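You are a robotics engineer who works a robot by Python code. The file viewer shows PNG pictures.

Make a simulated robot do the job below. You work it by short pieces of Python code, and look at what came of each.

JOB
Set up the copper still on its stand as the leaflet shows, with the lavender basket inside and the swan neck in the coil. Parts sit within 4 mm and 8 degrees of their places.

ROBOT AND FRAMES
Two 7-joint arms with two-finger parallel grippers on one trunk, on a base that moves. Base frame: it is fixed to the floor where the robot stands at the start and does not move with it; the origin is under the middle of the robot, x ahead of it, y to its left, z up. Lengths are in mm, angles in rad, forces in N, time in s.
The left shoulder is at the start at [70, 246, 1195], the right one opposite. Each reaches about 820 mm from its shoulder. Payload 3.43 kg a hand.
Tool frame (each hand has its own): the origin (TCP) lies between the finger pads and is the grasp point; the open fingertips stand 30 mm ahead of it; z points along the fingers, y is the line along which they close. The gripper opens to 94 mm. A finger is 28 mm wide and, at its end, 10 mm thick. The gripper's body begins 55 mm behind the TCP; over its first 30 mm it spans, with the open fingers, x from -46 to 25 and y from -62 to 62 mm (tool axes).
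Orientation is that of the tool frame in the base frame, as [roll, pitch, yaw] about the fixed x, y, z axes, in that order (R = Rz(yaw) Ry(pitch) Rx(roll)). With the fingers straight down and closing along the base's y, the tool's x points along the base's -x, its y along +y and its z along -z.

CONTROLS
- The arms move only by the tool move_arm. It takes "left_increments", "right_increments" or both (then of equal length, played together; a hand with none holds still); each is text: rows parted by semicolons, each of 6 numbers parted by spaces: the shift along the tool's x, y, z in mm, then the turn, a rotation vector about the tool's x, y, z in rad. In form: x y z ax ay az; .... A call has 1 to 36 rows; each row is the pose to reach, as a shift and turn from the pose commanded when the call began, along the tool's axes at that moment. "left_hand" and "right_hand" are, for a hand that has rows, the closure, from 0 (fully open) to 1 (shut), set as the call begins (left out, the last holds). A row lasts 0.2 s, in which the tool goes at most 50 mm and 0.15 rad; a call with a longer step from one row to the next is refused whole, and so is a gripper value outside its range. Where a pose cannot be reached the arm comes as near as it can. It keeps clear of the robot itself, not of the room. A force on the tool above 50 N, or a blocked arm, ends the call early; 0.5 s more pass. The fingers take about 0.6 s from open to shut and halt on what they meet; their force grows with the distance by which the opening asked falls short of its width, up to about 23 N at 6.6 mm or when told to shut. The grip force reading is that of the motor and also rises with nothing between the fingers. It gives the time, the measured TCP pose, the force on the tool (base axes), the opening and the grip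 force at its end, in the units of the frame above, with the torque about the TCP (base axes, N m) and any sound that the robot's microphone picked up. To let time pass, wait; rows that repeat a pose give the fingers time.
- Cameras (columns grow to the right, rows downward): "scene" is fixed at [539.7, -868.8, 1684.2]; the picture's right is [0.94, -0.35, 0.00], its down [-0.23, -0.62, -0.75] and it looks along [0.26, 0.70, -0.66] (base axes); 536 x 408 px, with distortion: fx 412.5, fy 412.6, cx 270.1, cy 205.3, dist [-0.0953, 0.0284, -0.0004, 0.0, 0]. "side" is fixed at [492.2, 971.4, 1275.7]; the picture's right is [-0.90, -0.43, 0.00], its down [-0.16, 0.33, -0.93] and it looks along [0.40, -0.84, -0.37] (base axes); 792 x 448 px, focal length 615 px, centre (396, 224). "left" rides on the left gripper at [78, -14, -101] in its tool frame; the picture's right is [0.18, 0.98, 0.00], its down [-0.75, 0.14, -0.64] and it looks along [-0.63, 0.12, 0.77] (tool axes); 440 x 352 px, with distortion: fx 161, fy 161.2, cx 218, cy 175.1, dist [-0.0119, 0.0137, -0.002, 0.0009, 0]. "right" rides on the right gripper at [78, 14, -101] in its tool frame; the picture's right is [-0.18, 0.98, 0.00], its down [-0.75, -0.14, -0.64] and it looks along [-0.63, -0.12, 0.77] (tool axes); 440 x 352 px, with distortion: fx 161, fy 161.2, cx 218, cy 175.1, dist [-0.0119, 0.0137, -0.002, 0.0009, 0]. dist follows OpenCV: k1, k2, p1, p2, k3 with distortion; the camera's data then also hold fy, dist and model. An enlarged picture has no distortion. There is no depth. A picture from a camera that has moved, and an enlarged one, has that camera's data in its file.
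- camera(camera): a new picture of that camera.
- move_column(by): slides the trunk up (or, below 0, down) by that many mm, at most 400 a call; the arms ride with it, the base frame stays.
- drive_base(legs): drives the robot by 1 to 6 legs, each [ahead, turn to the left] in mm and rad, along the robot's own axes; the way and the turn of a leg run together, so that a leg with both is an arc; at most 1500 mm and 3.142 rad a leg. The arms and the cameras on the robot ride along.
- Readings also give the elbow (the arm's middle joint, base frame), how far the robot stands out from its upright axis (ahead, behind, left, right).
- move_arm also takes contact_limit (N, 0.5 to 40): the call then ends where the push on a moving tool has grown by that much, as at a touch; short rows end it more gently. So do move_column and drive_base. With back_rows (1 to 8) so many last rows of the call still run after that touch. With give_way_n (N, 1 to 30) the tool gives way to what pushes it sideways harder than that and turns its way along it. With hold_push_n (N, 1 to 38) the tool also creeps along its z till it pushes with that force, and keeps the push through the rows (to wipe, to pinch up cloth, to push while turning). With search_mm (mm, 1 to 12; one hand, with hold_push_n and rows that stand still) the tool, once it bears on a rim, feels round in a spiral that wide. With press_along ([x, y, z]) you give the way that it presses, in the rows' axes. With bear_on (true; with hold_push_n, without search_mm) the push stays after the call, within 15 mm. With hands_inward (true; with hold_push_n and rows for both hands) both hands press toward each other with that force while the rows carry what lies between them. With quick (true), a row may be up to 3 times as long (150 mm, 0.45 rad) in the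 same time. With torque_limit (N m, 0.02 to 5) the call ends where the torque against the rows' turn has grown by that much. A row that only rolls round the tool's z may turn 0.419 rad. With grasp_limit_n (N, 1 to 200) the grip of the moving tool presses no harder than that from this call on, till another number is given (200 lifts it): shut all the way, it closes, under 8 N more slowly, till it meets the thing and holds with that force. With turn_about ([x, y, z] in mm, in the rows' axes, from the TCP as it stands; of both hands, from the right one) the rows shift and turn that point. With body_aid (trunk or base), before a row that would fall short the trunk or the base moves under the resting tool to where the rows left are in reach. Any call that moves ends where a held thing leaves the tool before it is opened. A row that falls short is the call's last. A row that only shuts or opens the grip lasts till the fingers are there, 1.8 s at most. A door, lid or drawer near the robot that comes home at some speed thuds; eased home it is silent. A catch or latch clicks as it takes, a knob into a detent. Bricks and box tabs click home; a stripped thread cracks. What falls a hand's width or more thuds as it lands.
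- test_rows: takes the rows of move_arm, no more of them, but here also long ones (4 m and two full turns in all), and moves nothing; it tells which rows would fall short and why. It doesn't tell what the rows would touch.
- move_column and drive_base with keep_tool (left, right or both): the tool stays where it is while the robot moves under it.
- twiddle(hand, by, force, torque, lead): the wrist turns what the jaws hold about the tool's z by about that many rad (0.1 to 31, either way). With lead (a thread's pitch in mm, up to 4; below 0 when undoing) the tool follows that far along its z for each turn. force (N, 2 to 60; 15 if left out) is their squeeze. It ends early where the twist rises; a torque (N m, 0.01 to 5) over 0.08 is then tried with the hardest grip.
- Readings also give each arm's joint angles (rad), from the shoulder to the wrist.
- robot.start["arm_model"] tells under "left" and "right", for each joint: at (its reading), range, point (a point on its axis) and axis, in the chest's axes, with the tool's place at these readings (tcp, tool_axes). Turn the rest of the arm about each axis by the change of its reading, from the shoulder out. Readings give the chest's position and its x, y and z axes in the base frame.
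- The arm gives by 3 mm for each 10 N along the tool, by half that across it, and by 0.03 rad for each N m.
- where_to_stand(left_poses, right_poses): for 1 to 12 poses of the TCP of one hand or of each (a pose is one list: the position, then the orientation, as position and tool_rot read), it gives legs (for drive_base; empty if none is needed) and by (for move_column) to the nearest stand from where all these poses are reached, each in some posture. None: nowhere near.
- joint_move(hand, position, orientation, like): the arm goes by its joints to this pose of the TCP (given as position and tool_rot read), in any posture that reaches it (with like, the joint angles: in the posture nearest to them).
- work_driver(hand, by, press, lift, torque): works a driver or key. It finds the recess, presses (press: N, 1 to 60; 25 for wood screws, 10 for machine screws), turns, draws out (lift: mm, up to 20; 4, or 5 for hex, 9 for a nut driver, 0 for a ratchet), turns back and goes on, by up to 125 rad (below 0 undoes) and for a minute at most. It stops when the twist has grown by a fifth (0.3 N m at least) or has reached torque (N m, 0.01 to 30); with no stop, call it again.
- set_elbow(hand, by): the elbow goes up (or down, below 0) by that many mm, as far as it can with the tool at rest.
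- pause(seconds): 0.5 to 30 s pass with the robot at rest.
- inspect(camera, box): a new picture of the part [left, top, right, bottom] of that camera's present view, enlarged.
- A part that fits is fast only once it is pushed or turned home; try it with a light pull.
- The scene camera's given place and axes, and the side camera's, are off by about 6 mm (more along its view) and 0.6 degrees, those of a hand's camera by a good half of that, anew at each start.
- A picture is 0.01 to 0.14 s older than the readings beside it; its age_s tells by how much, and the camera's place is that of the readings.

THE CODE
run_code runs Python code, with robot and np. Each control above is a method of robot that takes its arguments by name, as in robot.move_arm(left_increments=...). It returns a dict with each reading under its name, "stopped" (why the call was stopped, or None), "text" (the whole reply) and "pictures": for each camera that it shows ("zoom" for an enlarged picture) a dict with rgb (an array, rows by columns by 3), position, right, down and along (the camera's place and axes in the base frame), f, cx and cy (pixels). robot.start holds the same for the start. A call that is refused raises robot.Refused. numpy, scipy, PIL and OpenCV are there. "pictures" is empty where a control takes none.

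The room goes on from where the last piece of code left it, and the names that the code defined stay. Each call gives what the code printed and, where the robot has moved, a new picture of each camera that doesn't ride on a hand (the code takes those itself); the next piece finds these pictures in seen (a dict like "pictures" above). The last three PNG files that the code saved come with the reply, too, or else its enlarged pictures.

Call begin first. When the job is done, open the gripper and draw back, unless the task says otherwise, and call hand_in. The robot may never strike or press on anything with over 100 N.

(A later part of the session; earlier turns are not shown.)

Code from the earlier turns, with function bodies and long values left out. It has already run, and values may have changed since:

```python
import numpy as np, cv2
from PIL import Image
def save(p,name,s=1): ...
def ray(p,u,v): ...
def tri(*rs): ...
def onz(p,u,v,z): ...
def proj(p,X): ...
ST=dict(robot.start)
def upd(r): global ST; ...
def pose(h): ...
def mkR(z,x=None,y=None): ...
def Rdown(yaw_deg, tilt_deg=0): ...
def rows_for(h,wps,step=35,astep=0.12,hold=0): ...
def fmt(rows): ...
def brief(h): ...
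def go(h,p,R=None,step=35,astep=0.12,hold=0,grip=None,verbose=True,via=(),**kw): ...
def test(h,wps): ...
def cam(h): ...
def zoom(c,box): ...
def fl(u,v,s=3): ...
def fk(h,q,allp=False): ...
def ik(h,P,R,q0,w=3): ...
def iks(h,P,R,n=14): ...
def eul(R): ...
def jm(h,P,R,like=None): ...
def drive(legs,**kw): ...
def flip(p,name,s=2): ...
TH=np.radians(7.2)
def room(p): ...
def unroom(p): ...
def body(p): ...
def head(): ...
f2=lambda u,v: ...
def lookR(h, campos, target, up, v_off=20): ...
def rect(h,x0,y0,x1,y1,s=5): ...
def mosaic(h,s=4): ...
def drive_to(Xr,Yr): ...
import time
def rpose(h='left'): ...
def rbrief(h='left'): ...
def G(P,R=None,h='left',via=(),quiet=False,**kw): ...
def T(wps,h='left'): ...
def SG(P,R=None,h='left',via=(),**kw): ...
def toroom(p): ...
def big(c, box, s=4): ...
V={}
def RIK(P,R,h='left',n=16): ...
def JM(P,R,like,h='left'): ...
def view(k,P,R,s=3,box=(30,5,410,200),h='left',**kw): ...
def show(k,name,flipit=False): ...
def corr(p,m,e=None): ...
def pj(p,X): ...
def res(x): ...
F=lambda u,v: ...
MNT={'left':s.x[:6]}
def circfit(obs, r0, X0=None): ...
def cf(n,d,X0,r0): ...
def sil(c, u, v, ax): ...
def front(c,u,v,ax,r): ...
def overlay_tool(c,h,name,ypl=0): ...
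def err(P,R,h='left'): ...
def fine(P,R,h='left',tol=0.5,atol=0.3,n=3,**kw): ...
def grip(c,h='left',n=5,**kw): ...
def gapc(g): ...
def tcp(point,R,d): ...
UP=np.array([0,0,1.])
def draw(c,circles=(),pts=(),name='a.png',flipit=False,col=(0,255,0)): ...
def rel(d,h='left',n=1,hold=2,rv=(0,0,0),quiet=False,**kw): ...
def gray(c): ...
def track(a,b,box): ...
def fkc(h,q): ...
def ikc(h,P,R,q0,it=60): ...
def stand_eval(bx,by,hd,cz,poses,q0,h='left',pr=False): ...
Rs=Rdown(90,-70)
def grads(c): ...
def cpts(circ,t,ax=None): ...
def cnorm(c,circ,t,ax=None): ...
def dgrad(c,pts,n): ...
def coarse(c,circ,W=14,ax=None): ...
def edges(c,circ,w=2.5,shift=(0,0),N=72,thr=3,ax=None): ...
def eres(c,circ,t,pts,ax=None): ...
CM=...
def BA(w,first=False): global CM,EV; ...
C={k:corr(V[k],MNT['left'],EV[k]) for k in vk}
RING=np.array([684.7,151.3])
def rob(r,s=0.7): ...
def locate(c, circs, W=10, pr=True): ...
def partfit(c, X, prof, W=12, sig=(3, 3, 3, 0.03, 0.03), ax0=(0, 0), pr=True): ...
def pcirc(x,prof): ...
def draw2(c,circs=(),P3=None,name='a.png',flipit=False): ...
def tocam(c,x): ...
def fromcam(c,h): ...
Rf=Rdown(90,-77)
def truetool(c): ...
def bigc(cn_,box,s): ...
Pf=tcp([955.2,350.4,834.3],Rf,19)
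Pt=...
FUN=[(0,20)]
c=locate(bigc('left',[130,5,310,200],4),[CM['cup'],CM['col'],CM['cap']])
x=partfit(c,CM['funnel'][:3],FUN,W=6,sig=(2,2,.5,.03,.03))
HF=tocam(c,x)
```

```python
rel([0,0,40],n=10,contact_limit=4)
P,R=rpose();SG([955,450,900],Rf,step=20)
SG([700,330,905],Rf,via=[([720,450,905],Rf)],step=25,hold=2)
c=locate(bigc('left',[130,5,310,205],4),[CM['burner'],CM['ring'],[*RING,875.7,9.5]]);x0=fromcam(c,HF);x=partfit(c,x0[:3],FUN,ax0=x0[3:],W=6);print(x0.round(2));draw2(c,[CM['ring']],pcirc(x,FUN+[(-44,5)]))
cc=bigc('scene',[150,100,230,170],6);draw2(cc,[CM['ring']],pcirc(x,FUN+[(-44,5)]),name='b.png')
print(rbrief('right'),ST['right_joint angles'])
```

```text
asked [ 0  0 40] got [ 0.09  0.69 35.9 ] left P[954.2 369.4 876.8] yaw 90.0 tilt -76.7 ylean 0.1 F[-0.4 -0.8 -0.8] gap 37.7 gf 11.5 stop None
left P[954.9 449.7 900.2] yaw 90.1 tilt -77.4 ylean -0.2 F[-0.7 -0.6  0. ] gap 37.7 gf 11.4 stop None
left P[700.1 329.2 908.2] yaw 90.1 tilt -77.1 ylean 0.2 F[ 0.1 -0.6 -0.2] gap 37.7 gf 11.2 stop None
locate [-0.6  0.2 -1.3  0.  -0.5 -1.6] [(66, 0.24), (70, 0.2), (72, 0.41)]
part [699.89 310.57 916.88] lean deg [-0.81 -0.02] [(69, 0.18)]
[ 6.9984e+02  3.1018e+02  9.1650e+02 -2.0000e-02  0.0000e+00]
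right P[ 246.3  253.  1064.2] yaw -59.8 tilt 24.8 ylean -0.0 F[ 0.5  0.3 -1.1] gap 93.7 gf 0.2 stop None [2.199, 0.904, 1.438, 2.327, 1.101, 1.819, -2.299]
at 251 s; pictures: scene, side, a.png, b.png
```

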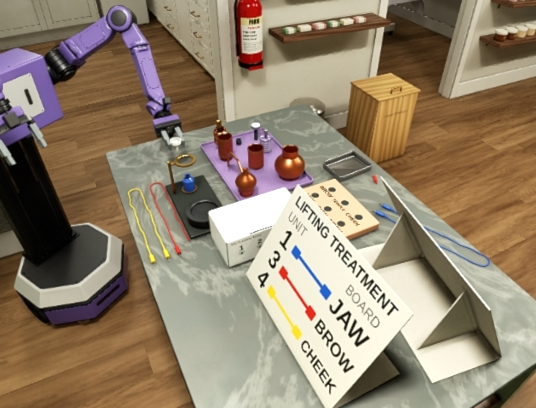

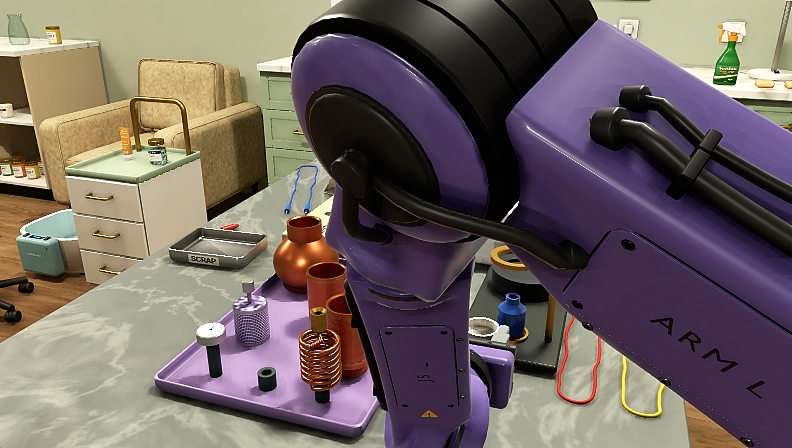

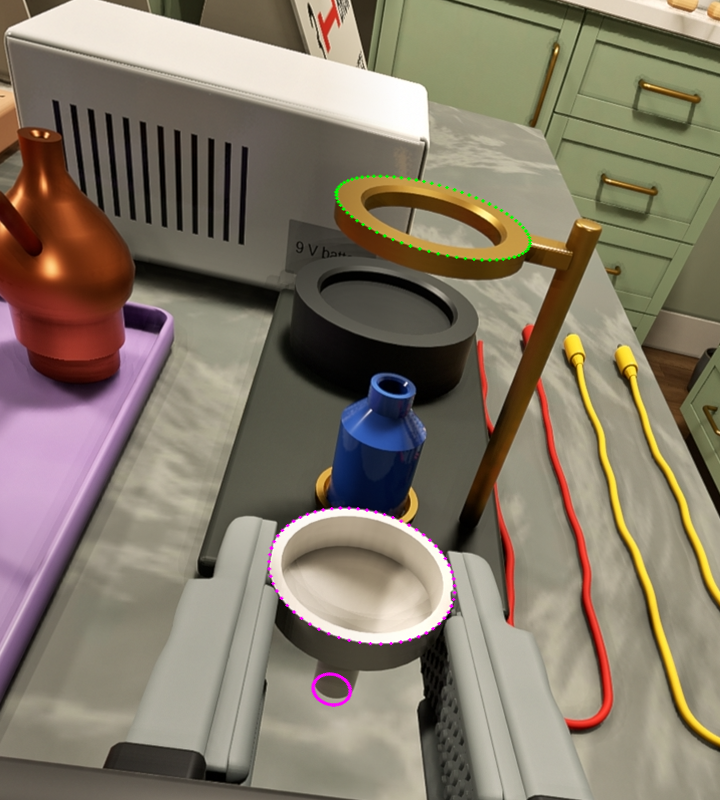

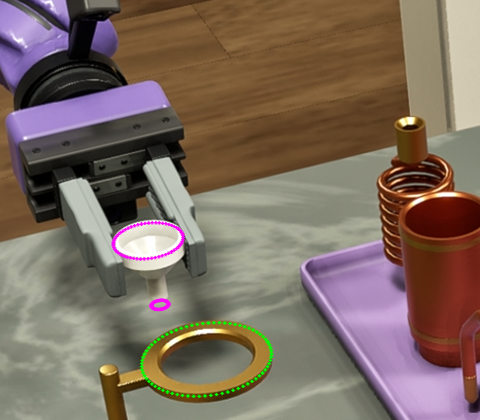

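```python
MNT['right']=np.zeros(6)
Rr=Rdown(-15,55);Pr=[510,200,915]
t=T([([400,230,1000],Rdown(-35,45)),(Pr,Rr)],'right');print(t)
if 'short' not in t:
    G(Pr,Rr,'right',via=[([400,230,1000],Rdown(-35,45))],step=25)
    Rn=toroom(cam('right'));print(Rn['position'],pj(Rn,[[*RING,937],[*RING,820],[700,310,900]]))
    cr=bigc('right',[100,10,320,160],5);draw2(cr,[CM['ring'],CM['sring'],[*RING,875.7,9.5],CM['col'],CM['cup'],CM['burner']],pcirc(x,FUN+[(-44,5)]),flipit=True)
```

```text
every row is in reach
right P[509.1 201.8 913.7] yaw -15.2 tilt 55.1 ylean -0.1 F[ 0.4 -0.2  0.9] gap 93.7 gf 0.1 stop None
[389.76097883 251.2310279  911.1       ] [[227.13442275 174.60147546]
 [218.04298519 113.29593802]
 [317.85856078 140.31159552]]
at 255 s; pictures: scene, side, a.png
```

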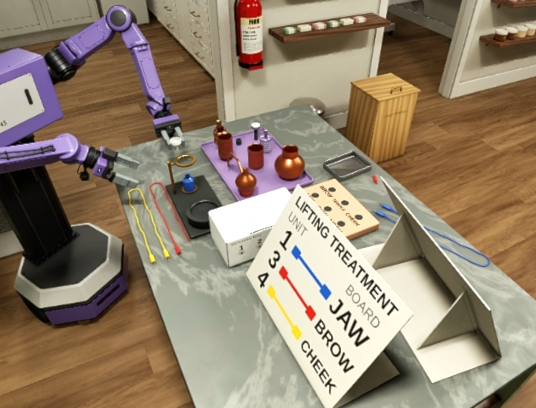

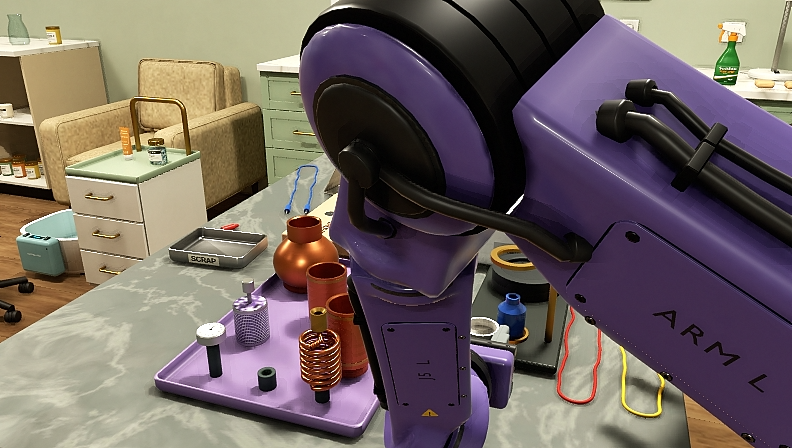

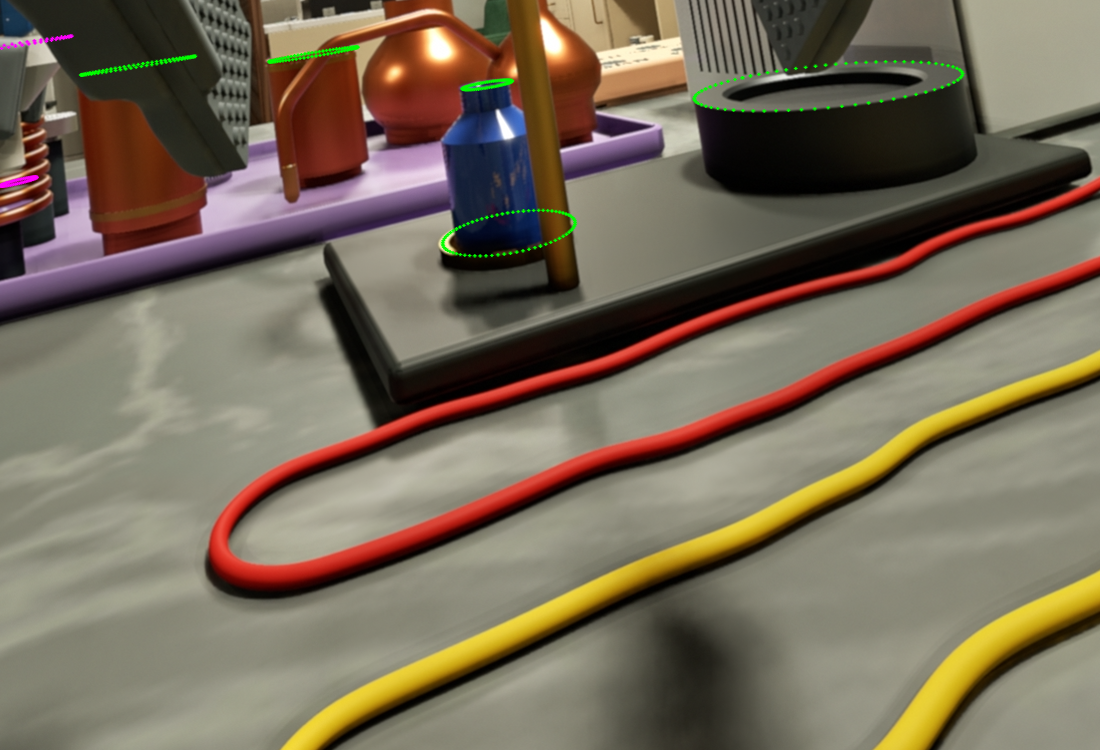

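```python
BT=[684.85,151.5,875.75,9.5]
rel([BT[0]-x[0],205-x[1],921-x[2]],n=10)
c=locate(bigc('left',[130,5,310,205],4),[CM['burner'],CM['ring'],BT]);x0=fromcam(c,HF);x=partfit(c,x0[:3],FUN,ax0=x0[3:],W=6);print(x0.round(2));draw2(c,[CM['ring'],BT],pcirc(x,FUN+[(-44,5)]))
cr=bigc('right',[200,115,300,190],6);Image.fromarray(cr['rgb'][::-1,::-1]).resize((1200,900),Image.LANCZOS).save('b.png')
```

```text
asked [ -15.04 -105.57    4.12] got [ -15.59 -105.88    2.3 ] left P[684.6 223.6 910.8] yaw 89.9 tilt -77.3 ylean 0.1 F[ 0.1 -0.2  0.1] gap 37.7 gf 10.7 stop None
locate [ 0.2 -0.9  0.7 -2.  -1.  -1. ] [(29, 0.26), (68, 0.24)]
part [684.57 206.49 919.27] lean deg [-0.87 -0.09] [(69, 0.2)]
[ 6.8451e+02  2.0613e+02  9.1894e+02 -2.0000e-02  0.0000e+00]
at 257 s; pictures: scene, side, a.png, b.png
```

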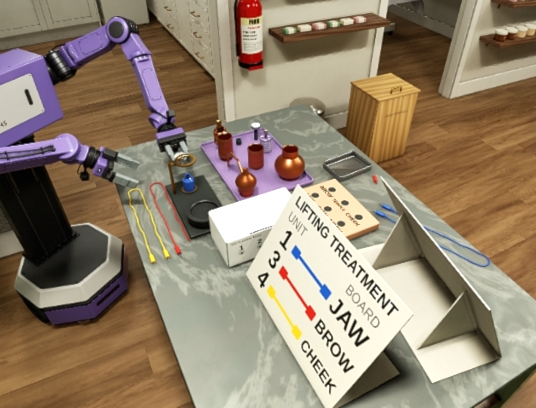

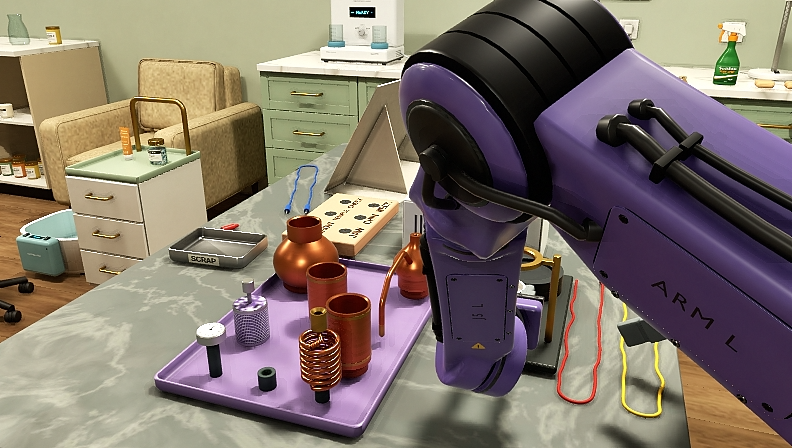

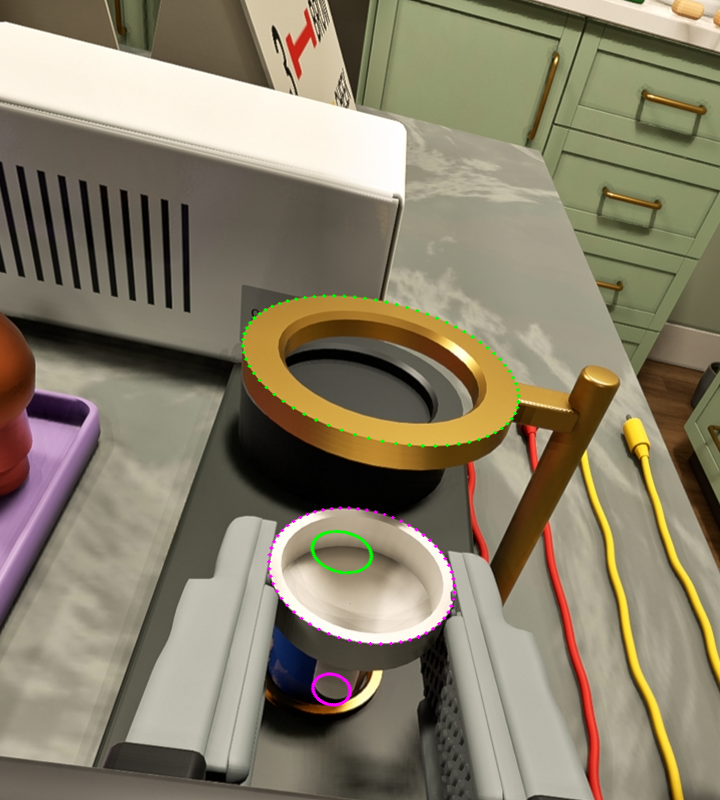

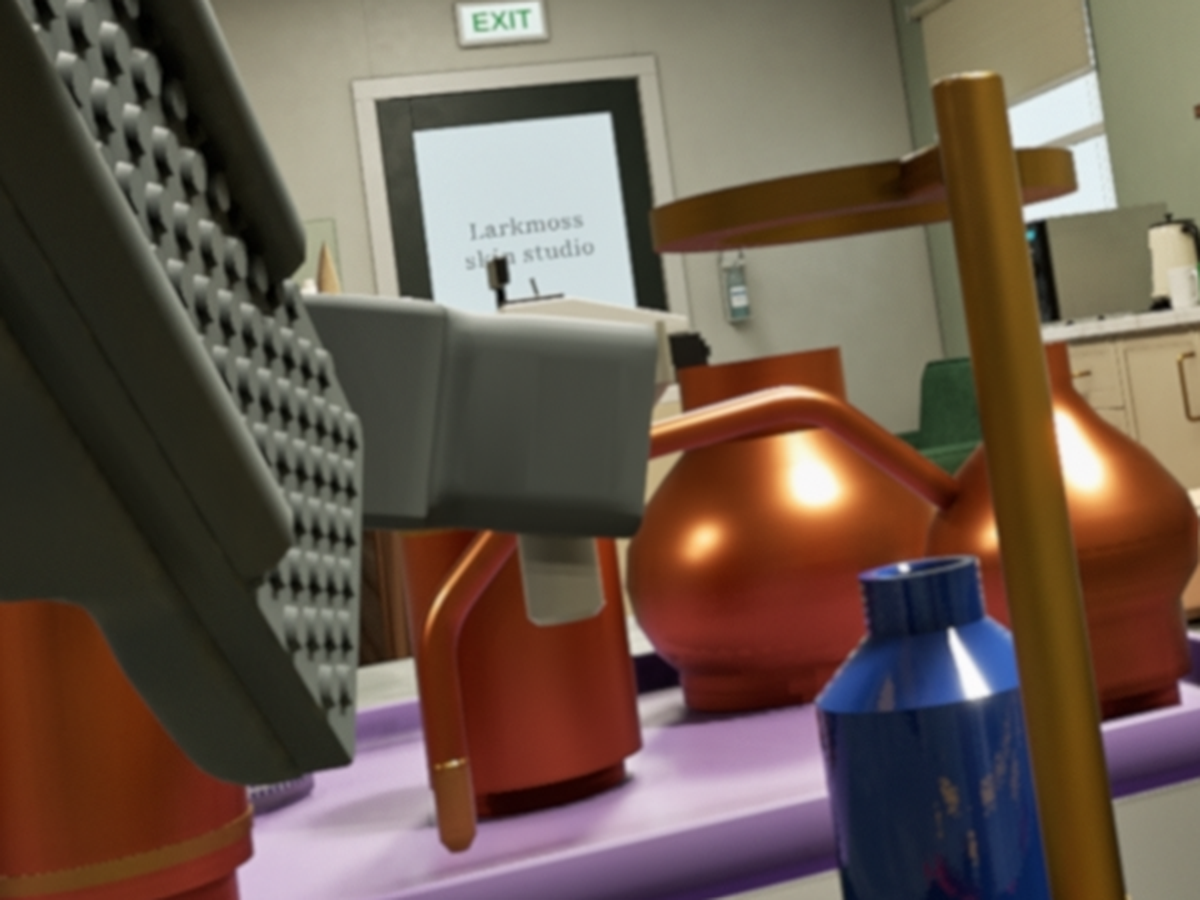

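```python
def onx(c,u,v,X):
    o,d=ray(c,u,v);return (o+d*(X-o[0])/d[0]).round(1)
g=lambda u,v:(599-(u-0.5)/2,449-(v-0.5)/2)
print('bottle top',onx(cr,*g(919,567),684.85),'stem end',onx(cr,*g(568,619),684.6),'stem sides',onx(cr,*g(523,575),684.6),onx(cr,*g(600,565),684.6))
print('ring bottom left',onx(cr,*g(656,250),690),'finger top',onx(cr,*g(650,323),664),onx(cr,*g(440,301),664),onx(cr,*g(310,293),664),'finger bottom',onx(cr,*g(635,535),655))
Pt,Rt=truetool(c);print(Pt, [(Pt+Rt@[14,0,z]).round(1) for z in(30,19,-9)])
```

```text
bottle top [684.8 152.5 875.8] stem end [684.6 207.8 878.4] stem sides [684.6 213.4 886. ] [684.6 202.1 885.4]
ring bottom left [690.  186.1 931.4] finger top [664.  194.  919.4] [664.  222.3 926.4] [664.  238.8 929.8] finger bottom [655.  201.8 891. ]
[684.59442887 222.63994224 910.64520825] [array([684.6, 190.3, 917.6]), array([684.6, 201. , 920.1]), array([684.6, 228.3, 926.3])]
at 257 s; pictures: none, as the robot has not moved
```

```python
rel([0.2,-35,0.7],n=9,contact_limit=2.5)
def sideview(name='b.png',box=(200,115,300,190)):
    global cr
    cr=bigc('right',list(box),6);Image.fromarray(cr['rgb'][::-1,::-1]).resize((cr['rgb'].shape[1]*2,cr['rgb'].shape[0]*2),Image.LANCZOS).save(name)
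c=locate(bigc('left',[130,5,310,205],4),[CM['burner'],CM['ring']]);x0=fromcam(c,HF);x=partfit(c,x0[:3],FUN,ax0=x0[3:],W=6);print(x0.round(2))
rel([BT[0]-x[0],BT[1]+0.3-x[1],919.5-x[2]],n=8,contact_limit=2.5)
c=locate(bigc('left',[130,5,310,205],4),[CM['burner'],CM['ring']]);x0=fromcam(c,HF);x=partfit(c,x0[:3],FUN,ax0=x0[3:],W=6);print(x0.round(2));draw2(c,[CM['ring'],BT],pcirc(x,FUN+[(-41,5)]))
sideview()
cc=bigc('scene',[160,145,225,215],6);save(cc,'c.png',2)
```

```text
asked [  0.2 -35.    0.7] got [  1.   -31.98   1.1 ] left P[685.6 191.6 911.9] yaw 90.2 tilt -77.1 ylean 0.1 F[-0.3  0.1  0.2] gap 37.7 gf 10.9 stop None
locate [-0.3 -1.1  0.3  1.2 -1.1 -0.6] [(36, 0.27), (67, 0.23)]
part [685.82 171.55 919.21] lean deg [-1.16  0.34] [(47, 0.14)]
[ 6.8586e+02  1.7164e+02  9.1924e+02 -2.0000e-02  0.0000e+00]
asked [ -0.97 -19.75   0.29] got [ -1.24 -21.82  -1.2 ] left P[684.4 169.8 910.7] yaw 90.2 tilt -77.1 ylean 0.1 F[-0.2 -1.   0.1] gap 37.7 gf 10.9 stop None
locate [ 0.9  0.2  0.5 -0.1 -0.3  0.1] [(41, 0.24), (68, 0.24)]
part [684.33 151.89 920.25] lean deg [-0.53  0.11] [(39, 0.23)]
[ 6.8424e+02  1.5139e+02  9.1978e+02 -2.0000e-02  0.0000e+00]
at 262 s; pictures: scene, side, a.png, b.png, c.png
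```

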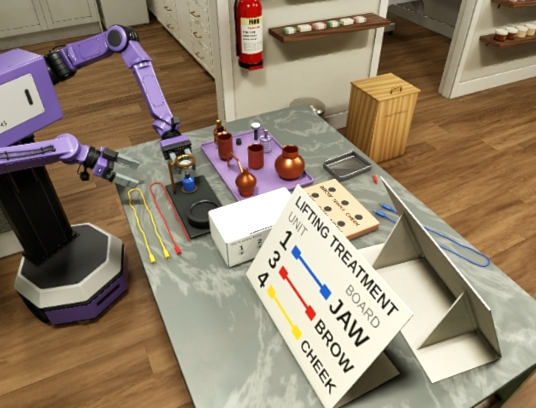

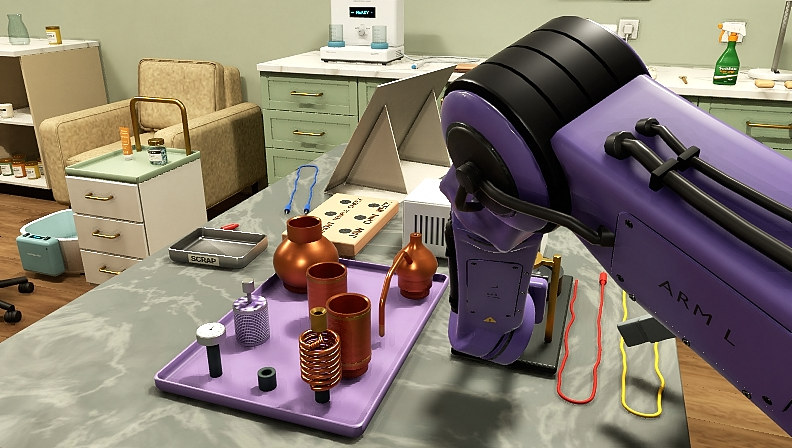

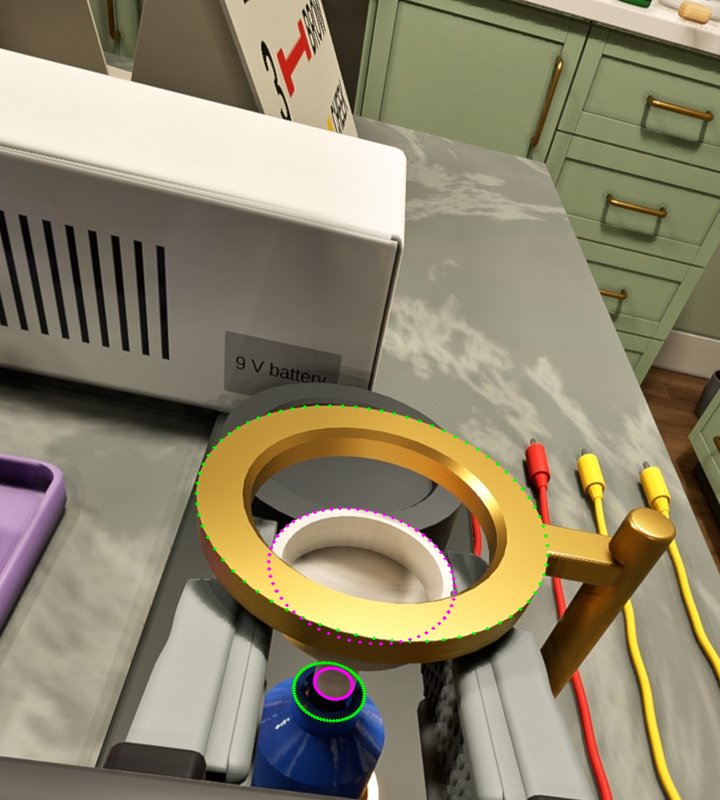

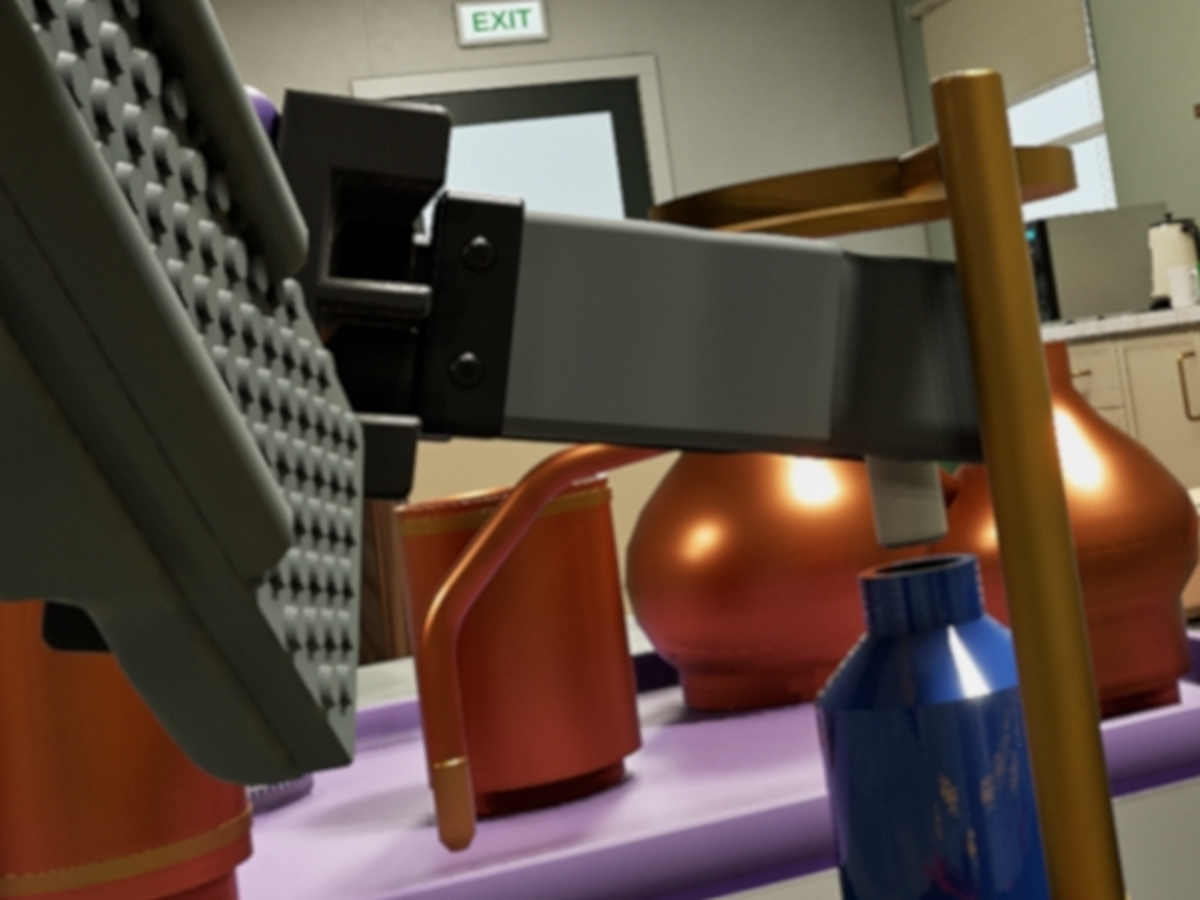

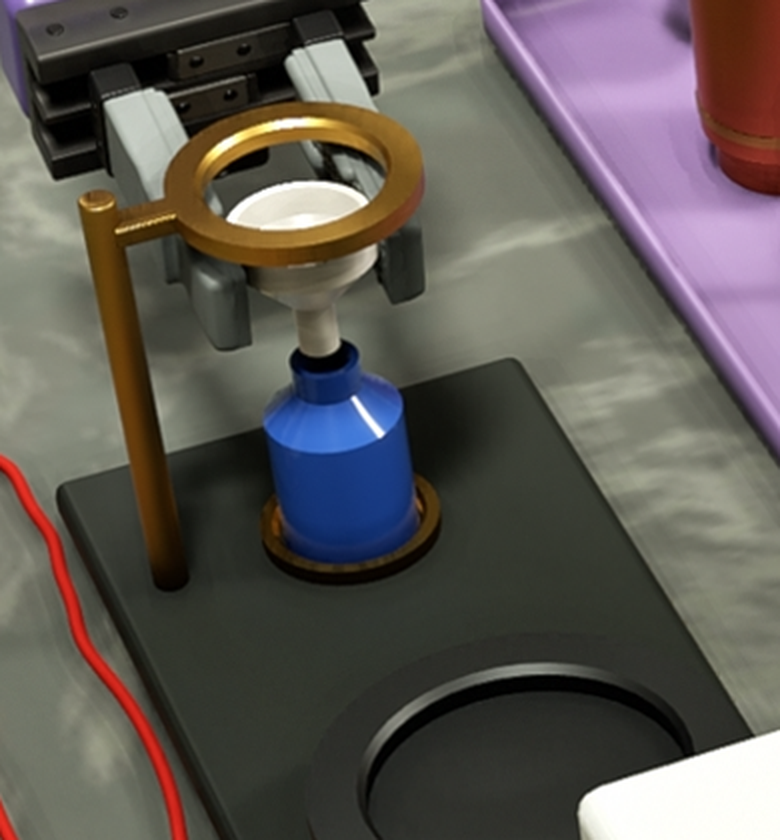

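```python
rel([0.4,-0.4,-1.5],n=2)
rel([0,0,-24],n=20,contact_limit=2.5)
c=locate(bigc('left',[130,5,310,205],4),[CM['burner'],CM['ring']]);x0=fromcam(c,HF);x=partfit(c,x0[:3],FUN,ax0=x0[3:],W=6);print(x0.round(2));draw2(c,[CM['ring'],BT],pcirc(x,FUN))
sideview()
cc=bigc('scene',[160,145,225,215],6);save(cc,'c.png',2)
```

```text
asked [ 0.4 -0.4 -1.5] got [0.37 0.56 0.3 ] left P[684.7 170.3 911. ] yaw 90.1 tilt -77.2 ylean 0.1 F[-0.8  0.2 -0.2] gap 37.7 gf 11.3 stop None
asked [  0   0 -24] got [  1.87  -0.34 -20.5 ] left P[686.6 170.  890.5] yaw 90.0 tilt -77.2 ylean 0.1 F[ 0.2 -0.   0.7] gap 37.7 gf 10.9 stop stopped in row 20 (left hand): the force on the tool changed by as much as was asked; the commanded pose now lies on the row's line, as far along as the tool got
locate [-0.9 -0.4  0.4 -1.2  0.6  0.5] [(27, 0.24), (68, 0.24)]
part [685.01 150.94 898.85] lean deg [-0.95 -0.01] [(42, 0.24)]
[ 6.8495e+02  1.5047e+02  8.9837e+02 -2.0000e-02  0.0000e+00]
at 267 s; pictures: scene, side, a.png, b.png, c.png
```

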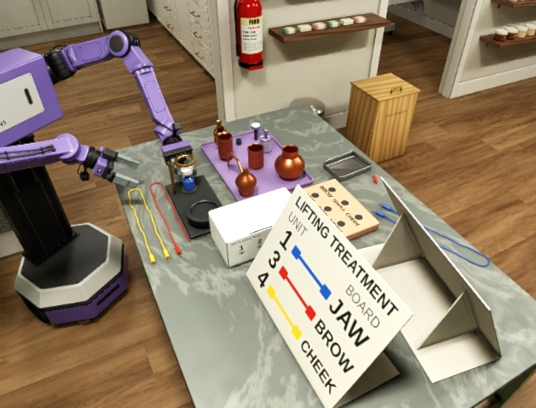

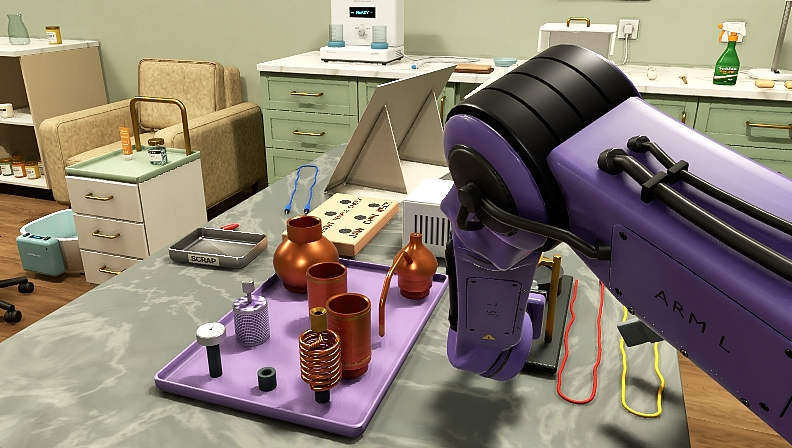

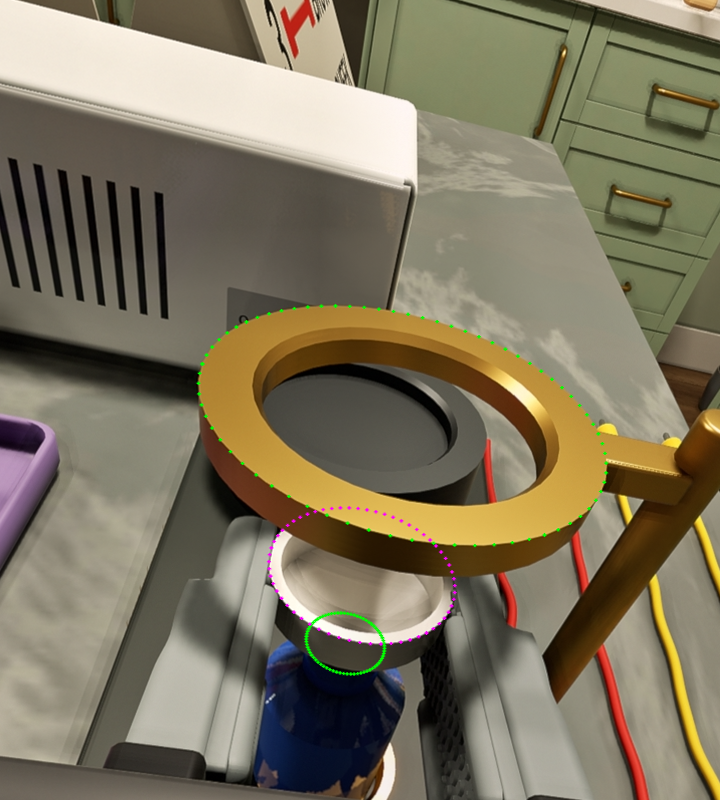

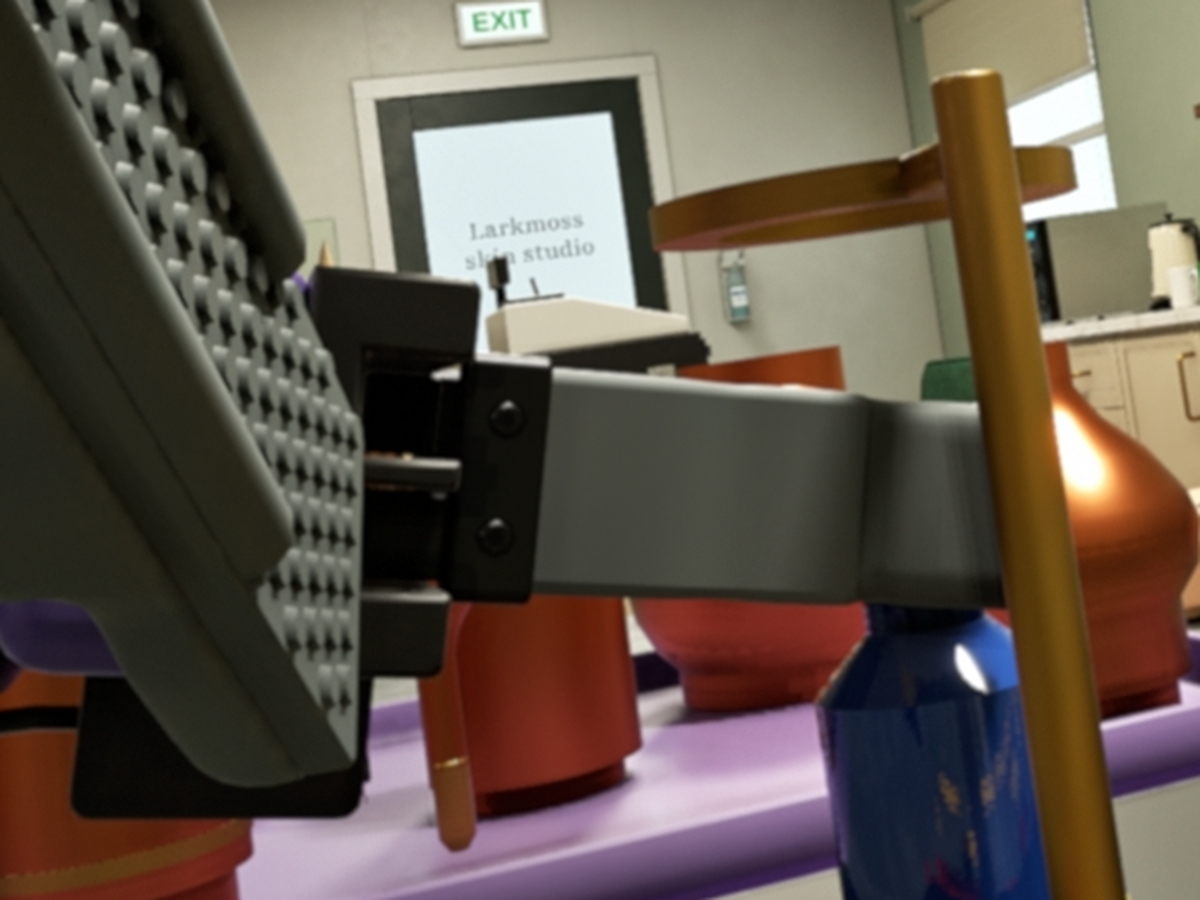

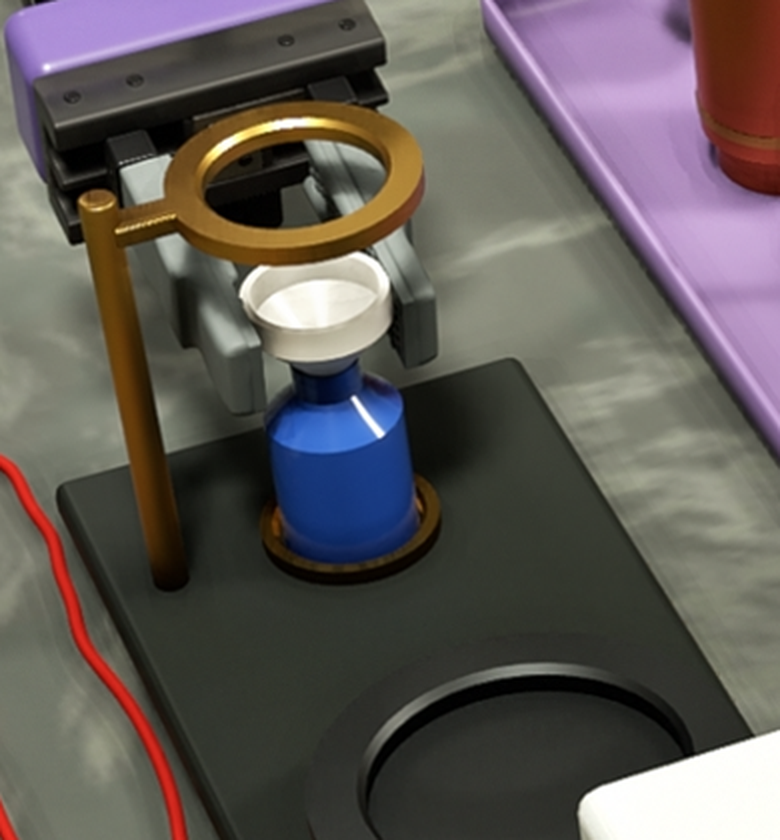

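```python
grip(gapc(50),n=5)
rel([0,55,3],n=8,contact_limit=3)
rel([0,70,10],n=4)
sideview()
V[18]=bigc('left',[30,5,410,200],4);c=locate(V[18],[CM['burner'],CM['ring'],CM['cap']]);xf=partfit(c,[*RING,898.7],FUN,W=5,sig=(2,2,.5,.05,.05));draw2(c,[CM['sring'],CM['ring']],pcirc(xf,FUN))
```

```text
left P[686.8 169.9 890.3] yaw 90.2 tilt -77.2 ylean 0.1 F[-0.   0.4  0.4] gap 50.0 gf 0.1 stop None
asked [ 0 55  3] got [-0.97 54.55  3.1 ] left P[685.8 224.4 893.4] yaw 90.2 tilt -77.1 ylean 0.1 F[-0.1  0.1  0.1] gap 50.0 gf 0.0 stop None
asked [ 0 70 10] got [ 0.59 70.08  7.9 ] left P[686.4 294.5 901.3] yaw 90.0 tilt -77.2 ylean 0.1 F[ 0.   0.  -0.6] gap 50.0 gf 0.1 stop None
locate [-0.5 -0.3 -0.7  0.3 -1.5 -0.9] [(45, 0.27), (70, 0.21), (68, 0.24)]
part [684.62 151.7  898.85] lean deg [-1.7 -0.9] [(70, 0.05)]
at 273 s; pictures: scene, side, b.png, a.png
```

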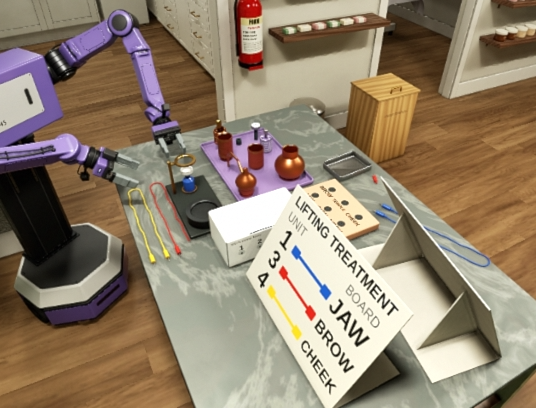

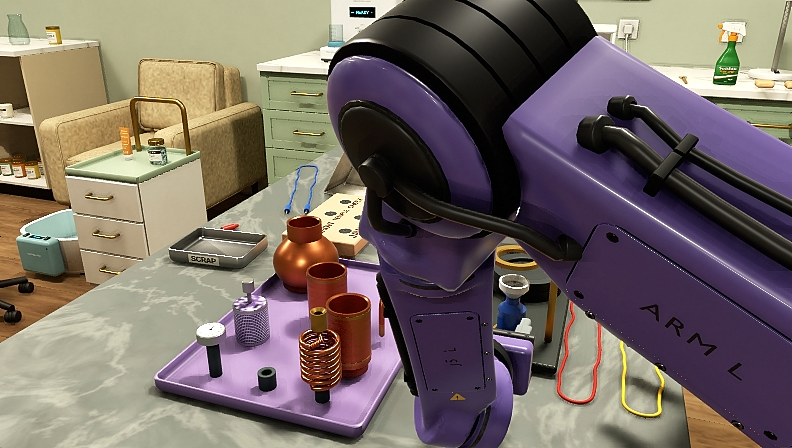

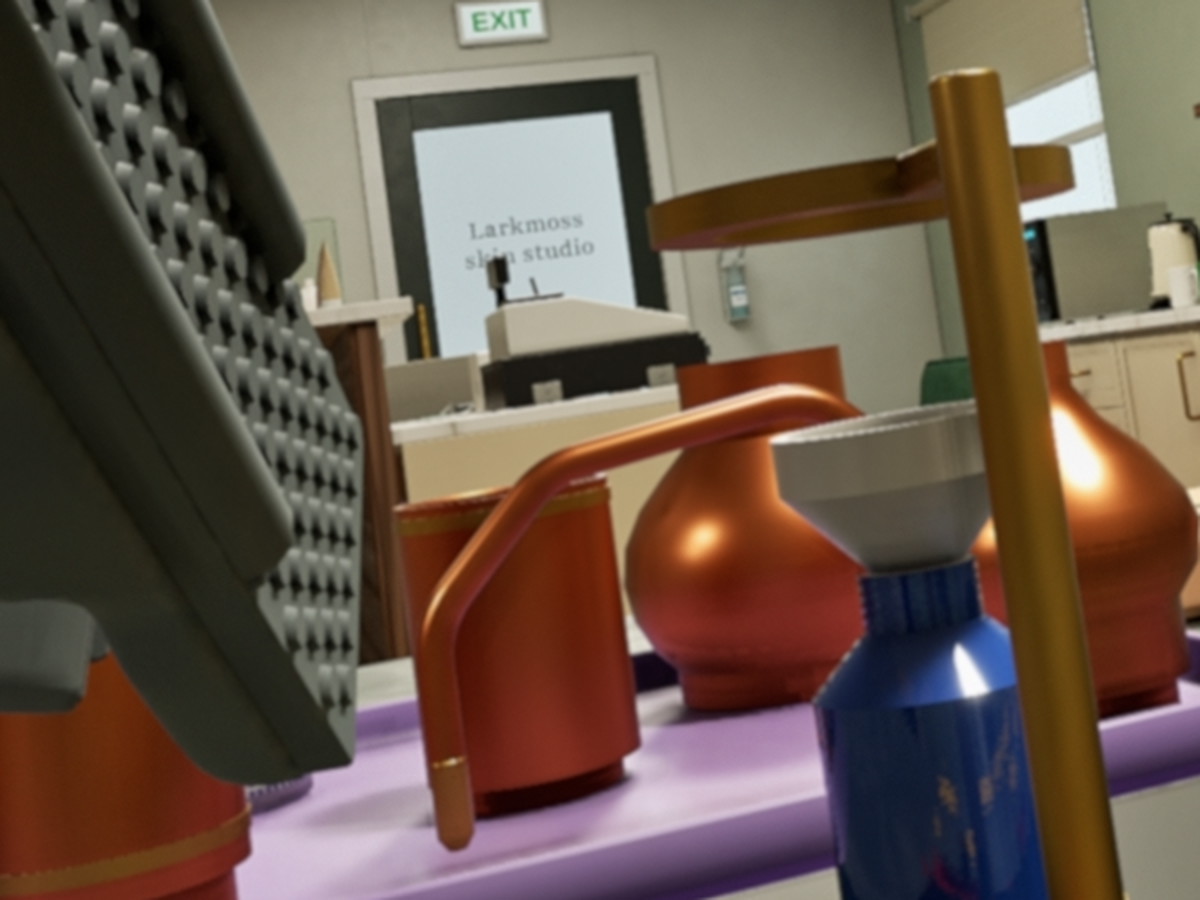

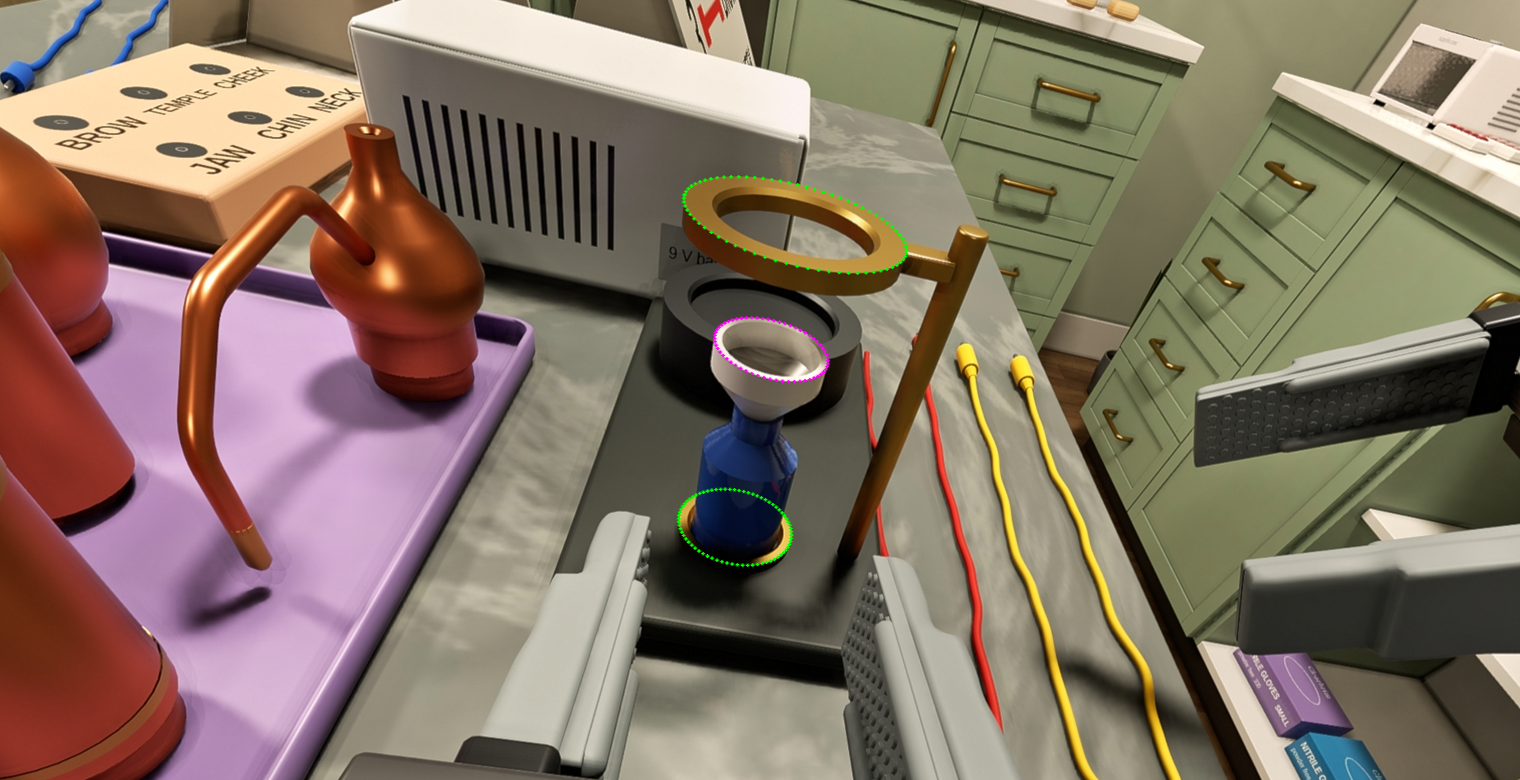

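```python
JOBS={'cup':([948.5,180.2,868],[684.7,151.3,995],15),'coil':([880,351,914],[684.7,151.3,1025],15),'pot':([1032.3,80.5,902],[682.3,-3.8,940],30),'col':([872.6,281.5,882],[682.3,-3.8,1013],15),'basket':([1029.7,259.4,890],[682.3,-3.8,1042],25),'cap':([852.2,56,858],[682.3,-3.8,1068],10),'thermo':([1030,349.4,864],[682.3,-3.8,1122],25)}
q0=[1.4,1.7,1.4,1.6,-1.2,-1.3,0.8]
t0=time.time()
for by,hd in[(130,-60),(200,-45),(280,-45),(280,-60),(200,-30)]:
    line=[]
    for n,(a,b,tl) in JOBS.items():
        bb=[]
        for yaw in((-45,) if n=='cap' else (0,-25)):
            R=Rdown(yaw,tl);ps=[(tcp(a,R,15),R),(tcp(np.array(b)+[0,0,90],R,15),R),(tcp(b,R,15),R)]
            bb.append(round(float(stand_eval(133,by,hd,1220,ps,q0)[0]),2))
        line.append((n,bb))
    print(by,hd,line)
print(time.time()-t0)
```

```text
130 -60 [('cup', [0.01, 0.02]), ('coil', [0.0, 0.01]), ('pot', [0.1, 0.02]), ('col', [0.23, 0.2]), ('basket', [0.14, 0.08]), ('cap', [0.28]), ('thermo', [0.1, 0.12])]
200 -45 [('cup', [0.27, 0.24]), ('coil', [0.26, 0.24]), ('pot', [-0.2, -0.09]), ('col', [0.67, 0.62]), ('basket', [0.53, 0.49]), ('cap', [0.66]), ('thermo', [0.42, 0.41])]
280 -45 [('cup', [0.46, 0.41]), ('coil', [0.45, 0.41]), ('pot', [-0.69, -0.6]), ('col', [0.73, 0.81]), ('basket', [0.42, 0.42]), ('cap', [0.71]), ('thermo', [0.5, 0.47])]
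280 -60 [('cup', [0.23, 0.2]), ('coil', [0.23, 0.19]), ('pot', [0.34, 0.43]), ('col', [0.66, 0.61]), ('basket', [0.56, 0.48]), ('cap', [0.67]), ('thermo', [0.42, 0.52])]
200 -30 [('cup', [-12.59, 0.16]), ('coil', [0.51, 0.48]), ('pot', [-0.95, -0.96]), ('col', [0.64, 0.78]), ('basket', [-0.44, -8.54]), ('cap', [0.59]), ('thermo', [-13.34, -9.37])]
8.727884769439697
at 273 s; pictures: none, as the robot has not moved
```

```python
SG([260,253,1064],Rdown(-58,25),'right',via=[([400,230,1000],Rdown(-35,45))])
SG([760,400,1020],Rs,via=[([700,380,930],Rf)])
upd(robot.move_column(by=130));print(rbrief(),ST['chest position'])
JM([800,560,1160],Rdown(-20,20),[1.3,1.9,1.7,2.0,-1.1,-1.5,1.1])
print(room(ST['left_elbow']),ST['stands out'])
```

```text
right P[ 260.5  252.8 1063.9] yaw -57.8 tilt 25.1 ylean 0.0 F[ 0.   0.1 -0.5] gap 93.7 gf 0.0 stop None
left P[ 758.   401.9 1020.7] yaw 89.8 tilt -69.8 ylean 0.1 F[ 0.1 -0.4 -0.4] gap 50.0 gf 0.0 stop None
left P[ 758.4  400.7 1150.2] yaw 90.0 tilt -70.0 ylean 0.1 F[ 1.  -0.8  0.2] gap 50.0 gf 0.2 stop None [74.2, 677.4, 1232.6]
left pos [724.2, 654.7, 1160.6] rot [-3.14, 0.35, 2.921] F [0.3, -1.0, 1.1] gap 50.0 gf 0.1 stop None [1.576, 1.737, 1.862, 2.047, -1.059, -2.014, 1.642]
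left P[ 800.5  558.8 1160.6] yaw -19.9 tilt 20.1 ylean -0.1 F[ 0.2 -1.   1.1] gap 50.0 gf 0.1 stop None
[ 647.6  892.3 1248.6] [454.0, 272.0, 599.0, 513.0]
at 285 s; pictures: scene, side
```

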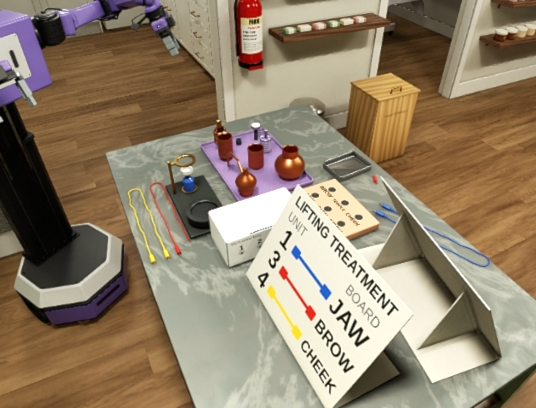

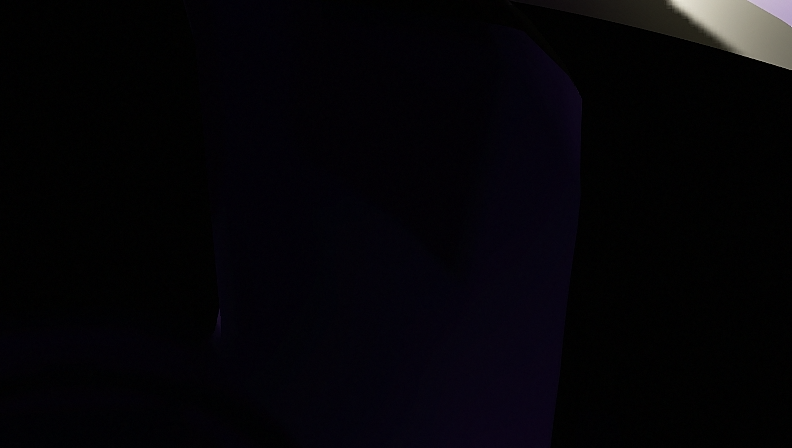

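```python
drive_to(135,500);drive_to(133,275)
drive([[0,np.radians(-58)+TH-ST['robot x, y, heading'][2]]]);print(room(ST['robot x, y, heading'][:2]))
print(rbrief('left'),rbrief('right'),ST['left_joint angles'])
Rc_=Rdown(-10,15);Pc=tcp([948.55,180.2,868],Rc_,12)
print(T([(Pc+UP*120,Rc_),(Pc,Rc_),(Pc+UP*170,Rc_),(Pc+[-264,-29,170],Rc_),(Pc+[-264,-29,124],Rc_),(Pc+[-264,-29,220],Rc_)]))
```

```text
base [74.4, 512.8, -1.569] None
[138.1 499.4]
base [94.0, 282.8, -1.464] None
[128.7 268.8]
base [94.0, 285.7, -0.913] None
[129.1 271.7]
left P[ 775.6  171.4 1159.1] yaw -19.4 tilt 20.1 ylean -0.0 F[-0.3 -0.4 -0.1] gap 50.0 gf 0.1 stop None right P[ 239.3 -140.1 1194.5] yaw -57.3 tilt 24.9 ylean -0.0 F[ 0.5 -0.3 -0.1] gap 93.7 gf 0.0 stop None [1.567, 1.74, 1.864, 2.051, -1.065, -2.005, 1.637]
every row is in reach
at 294 s; pictures: scene, side
```

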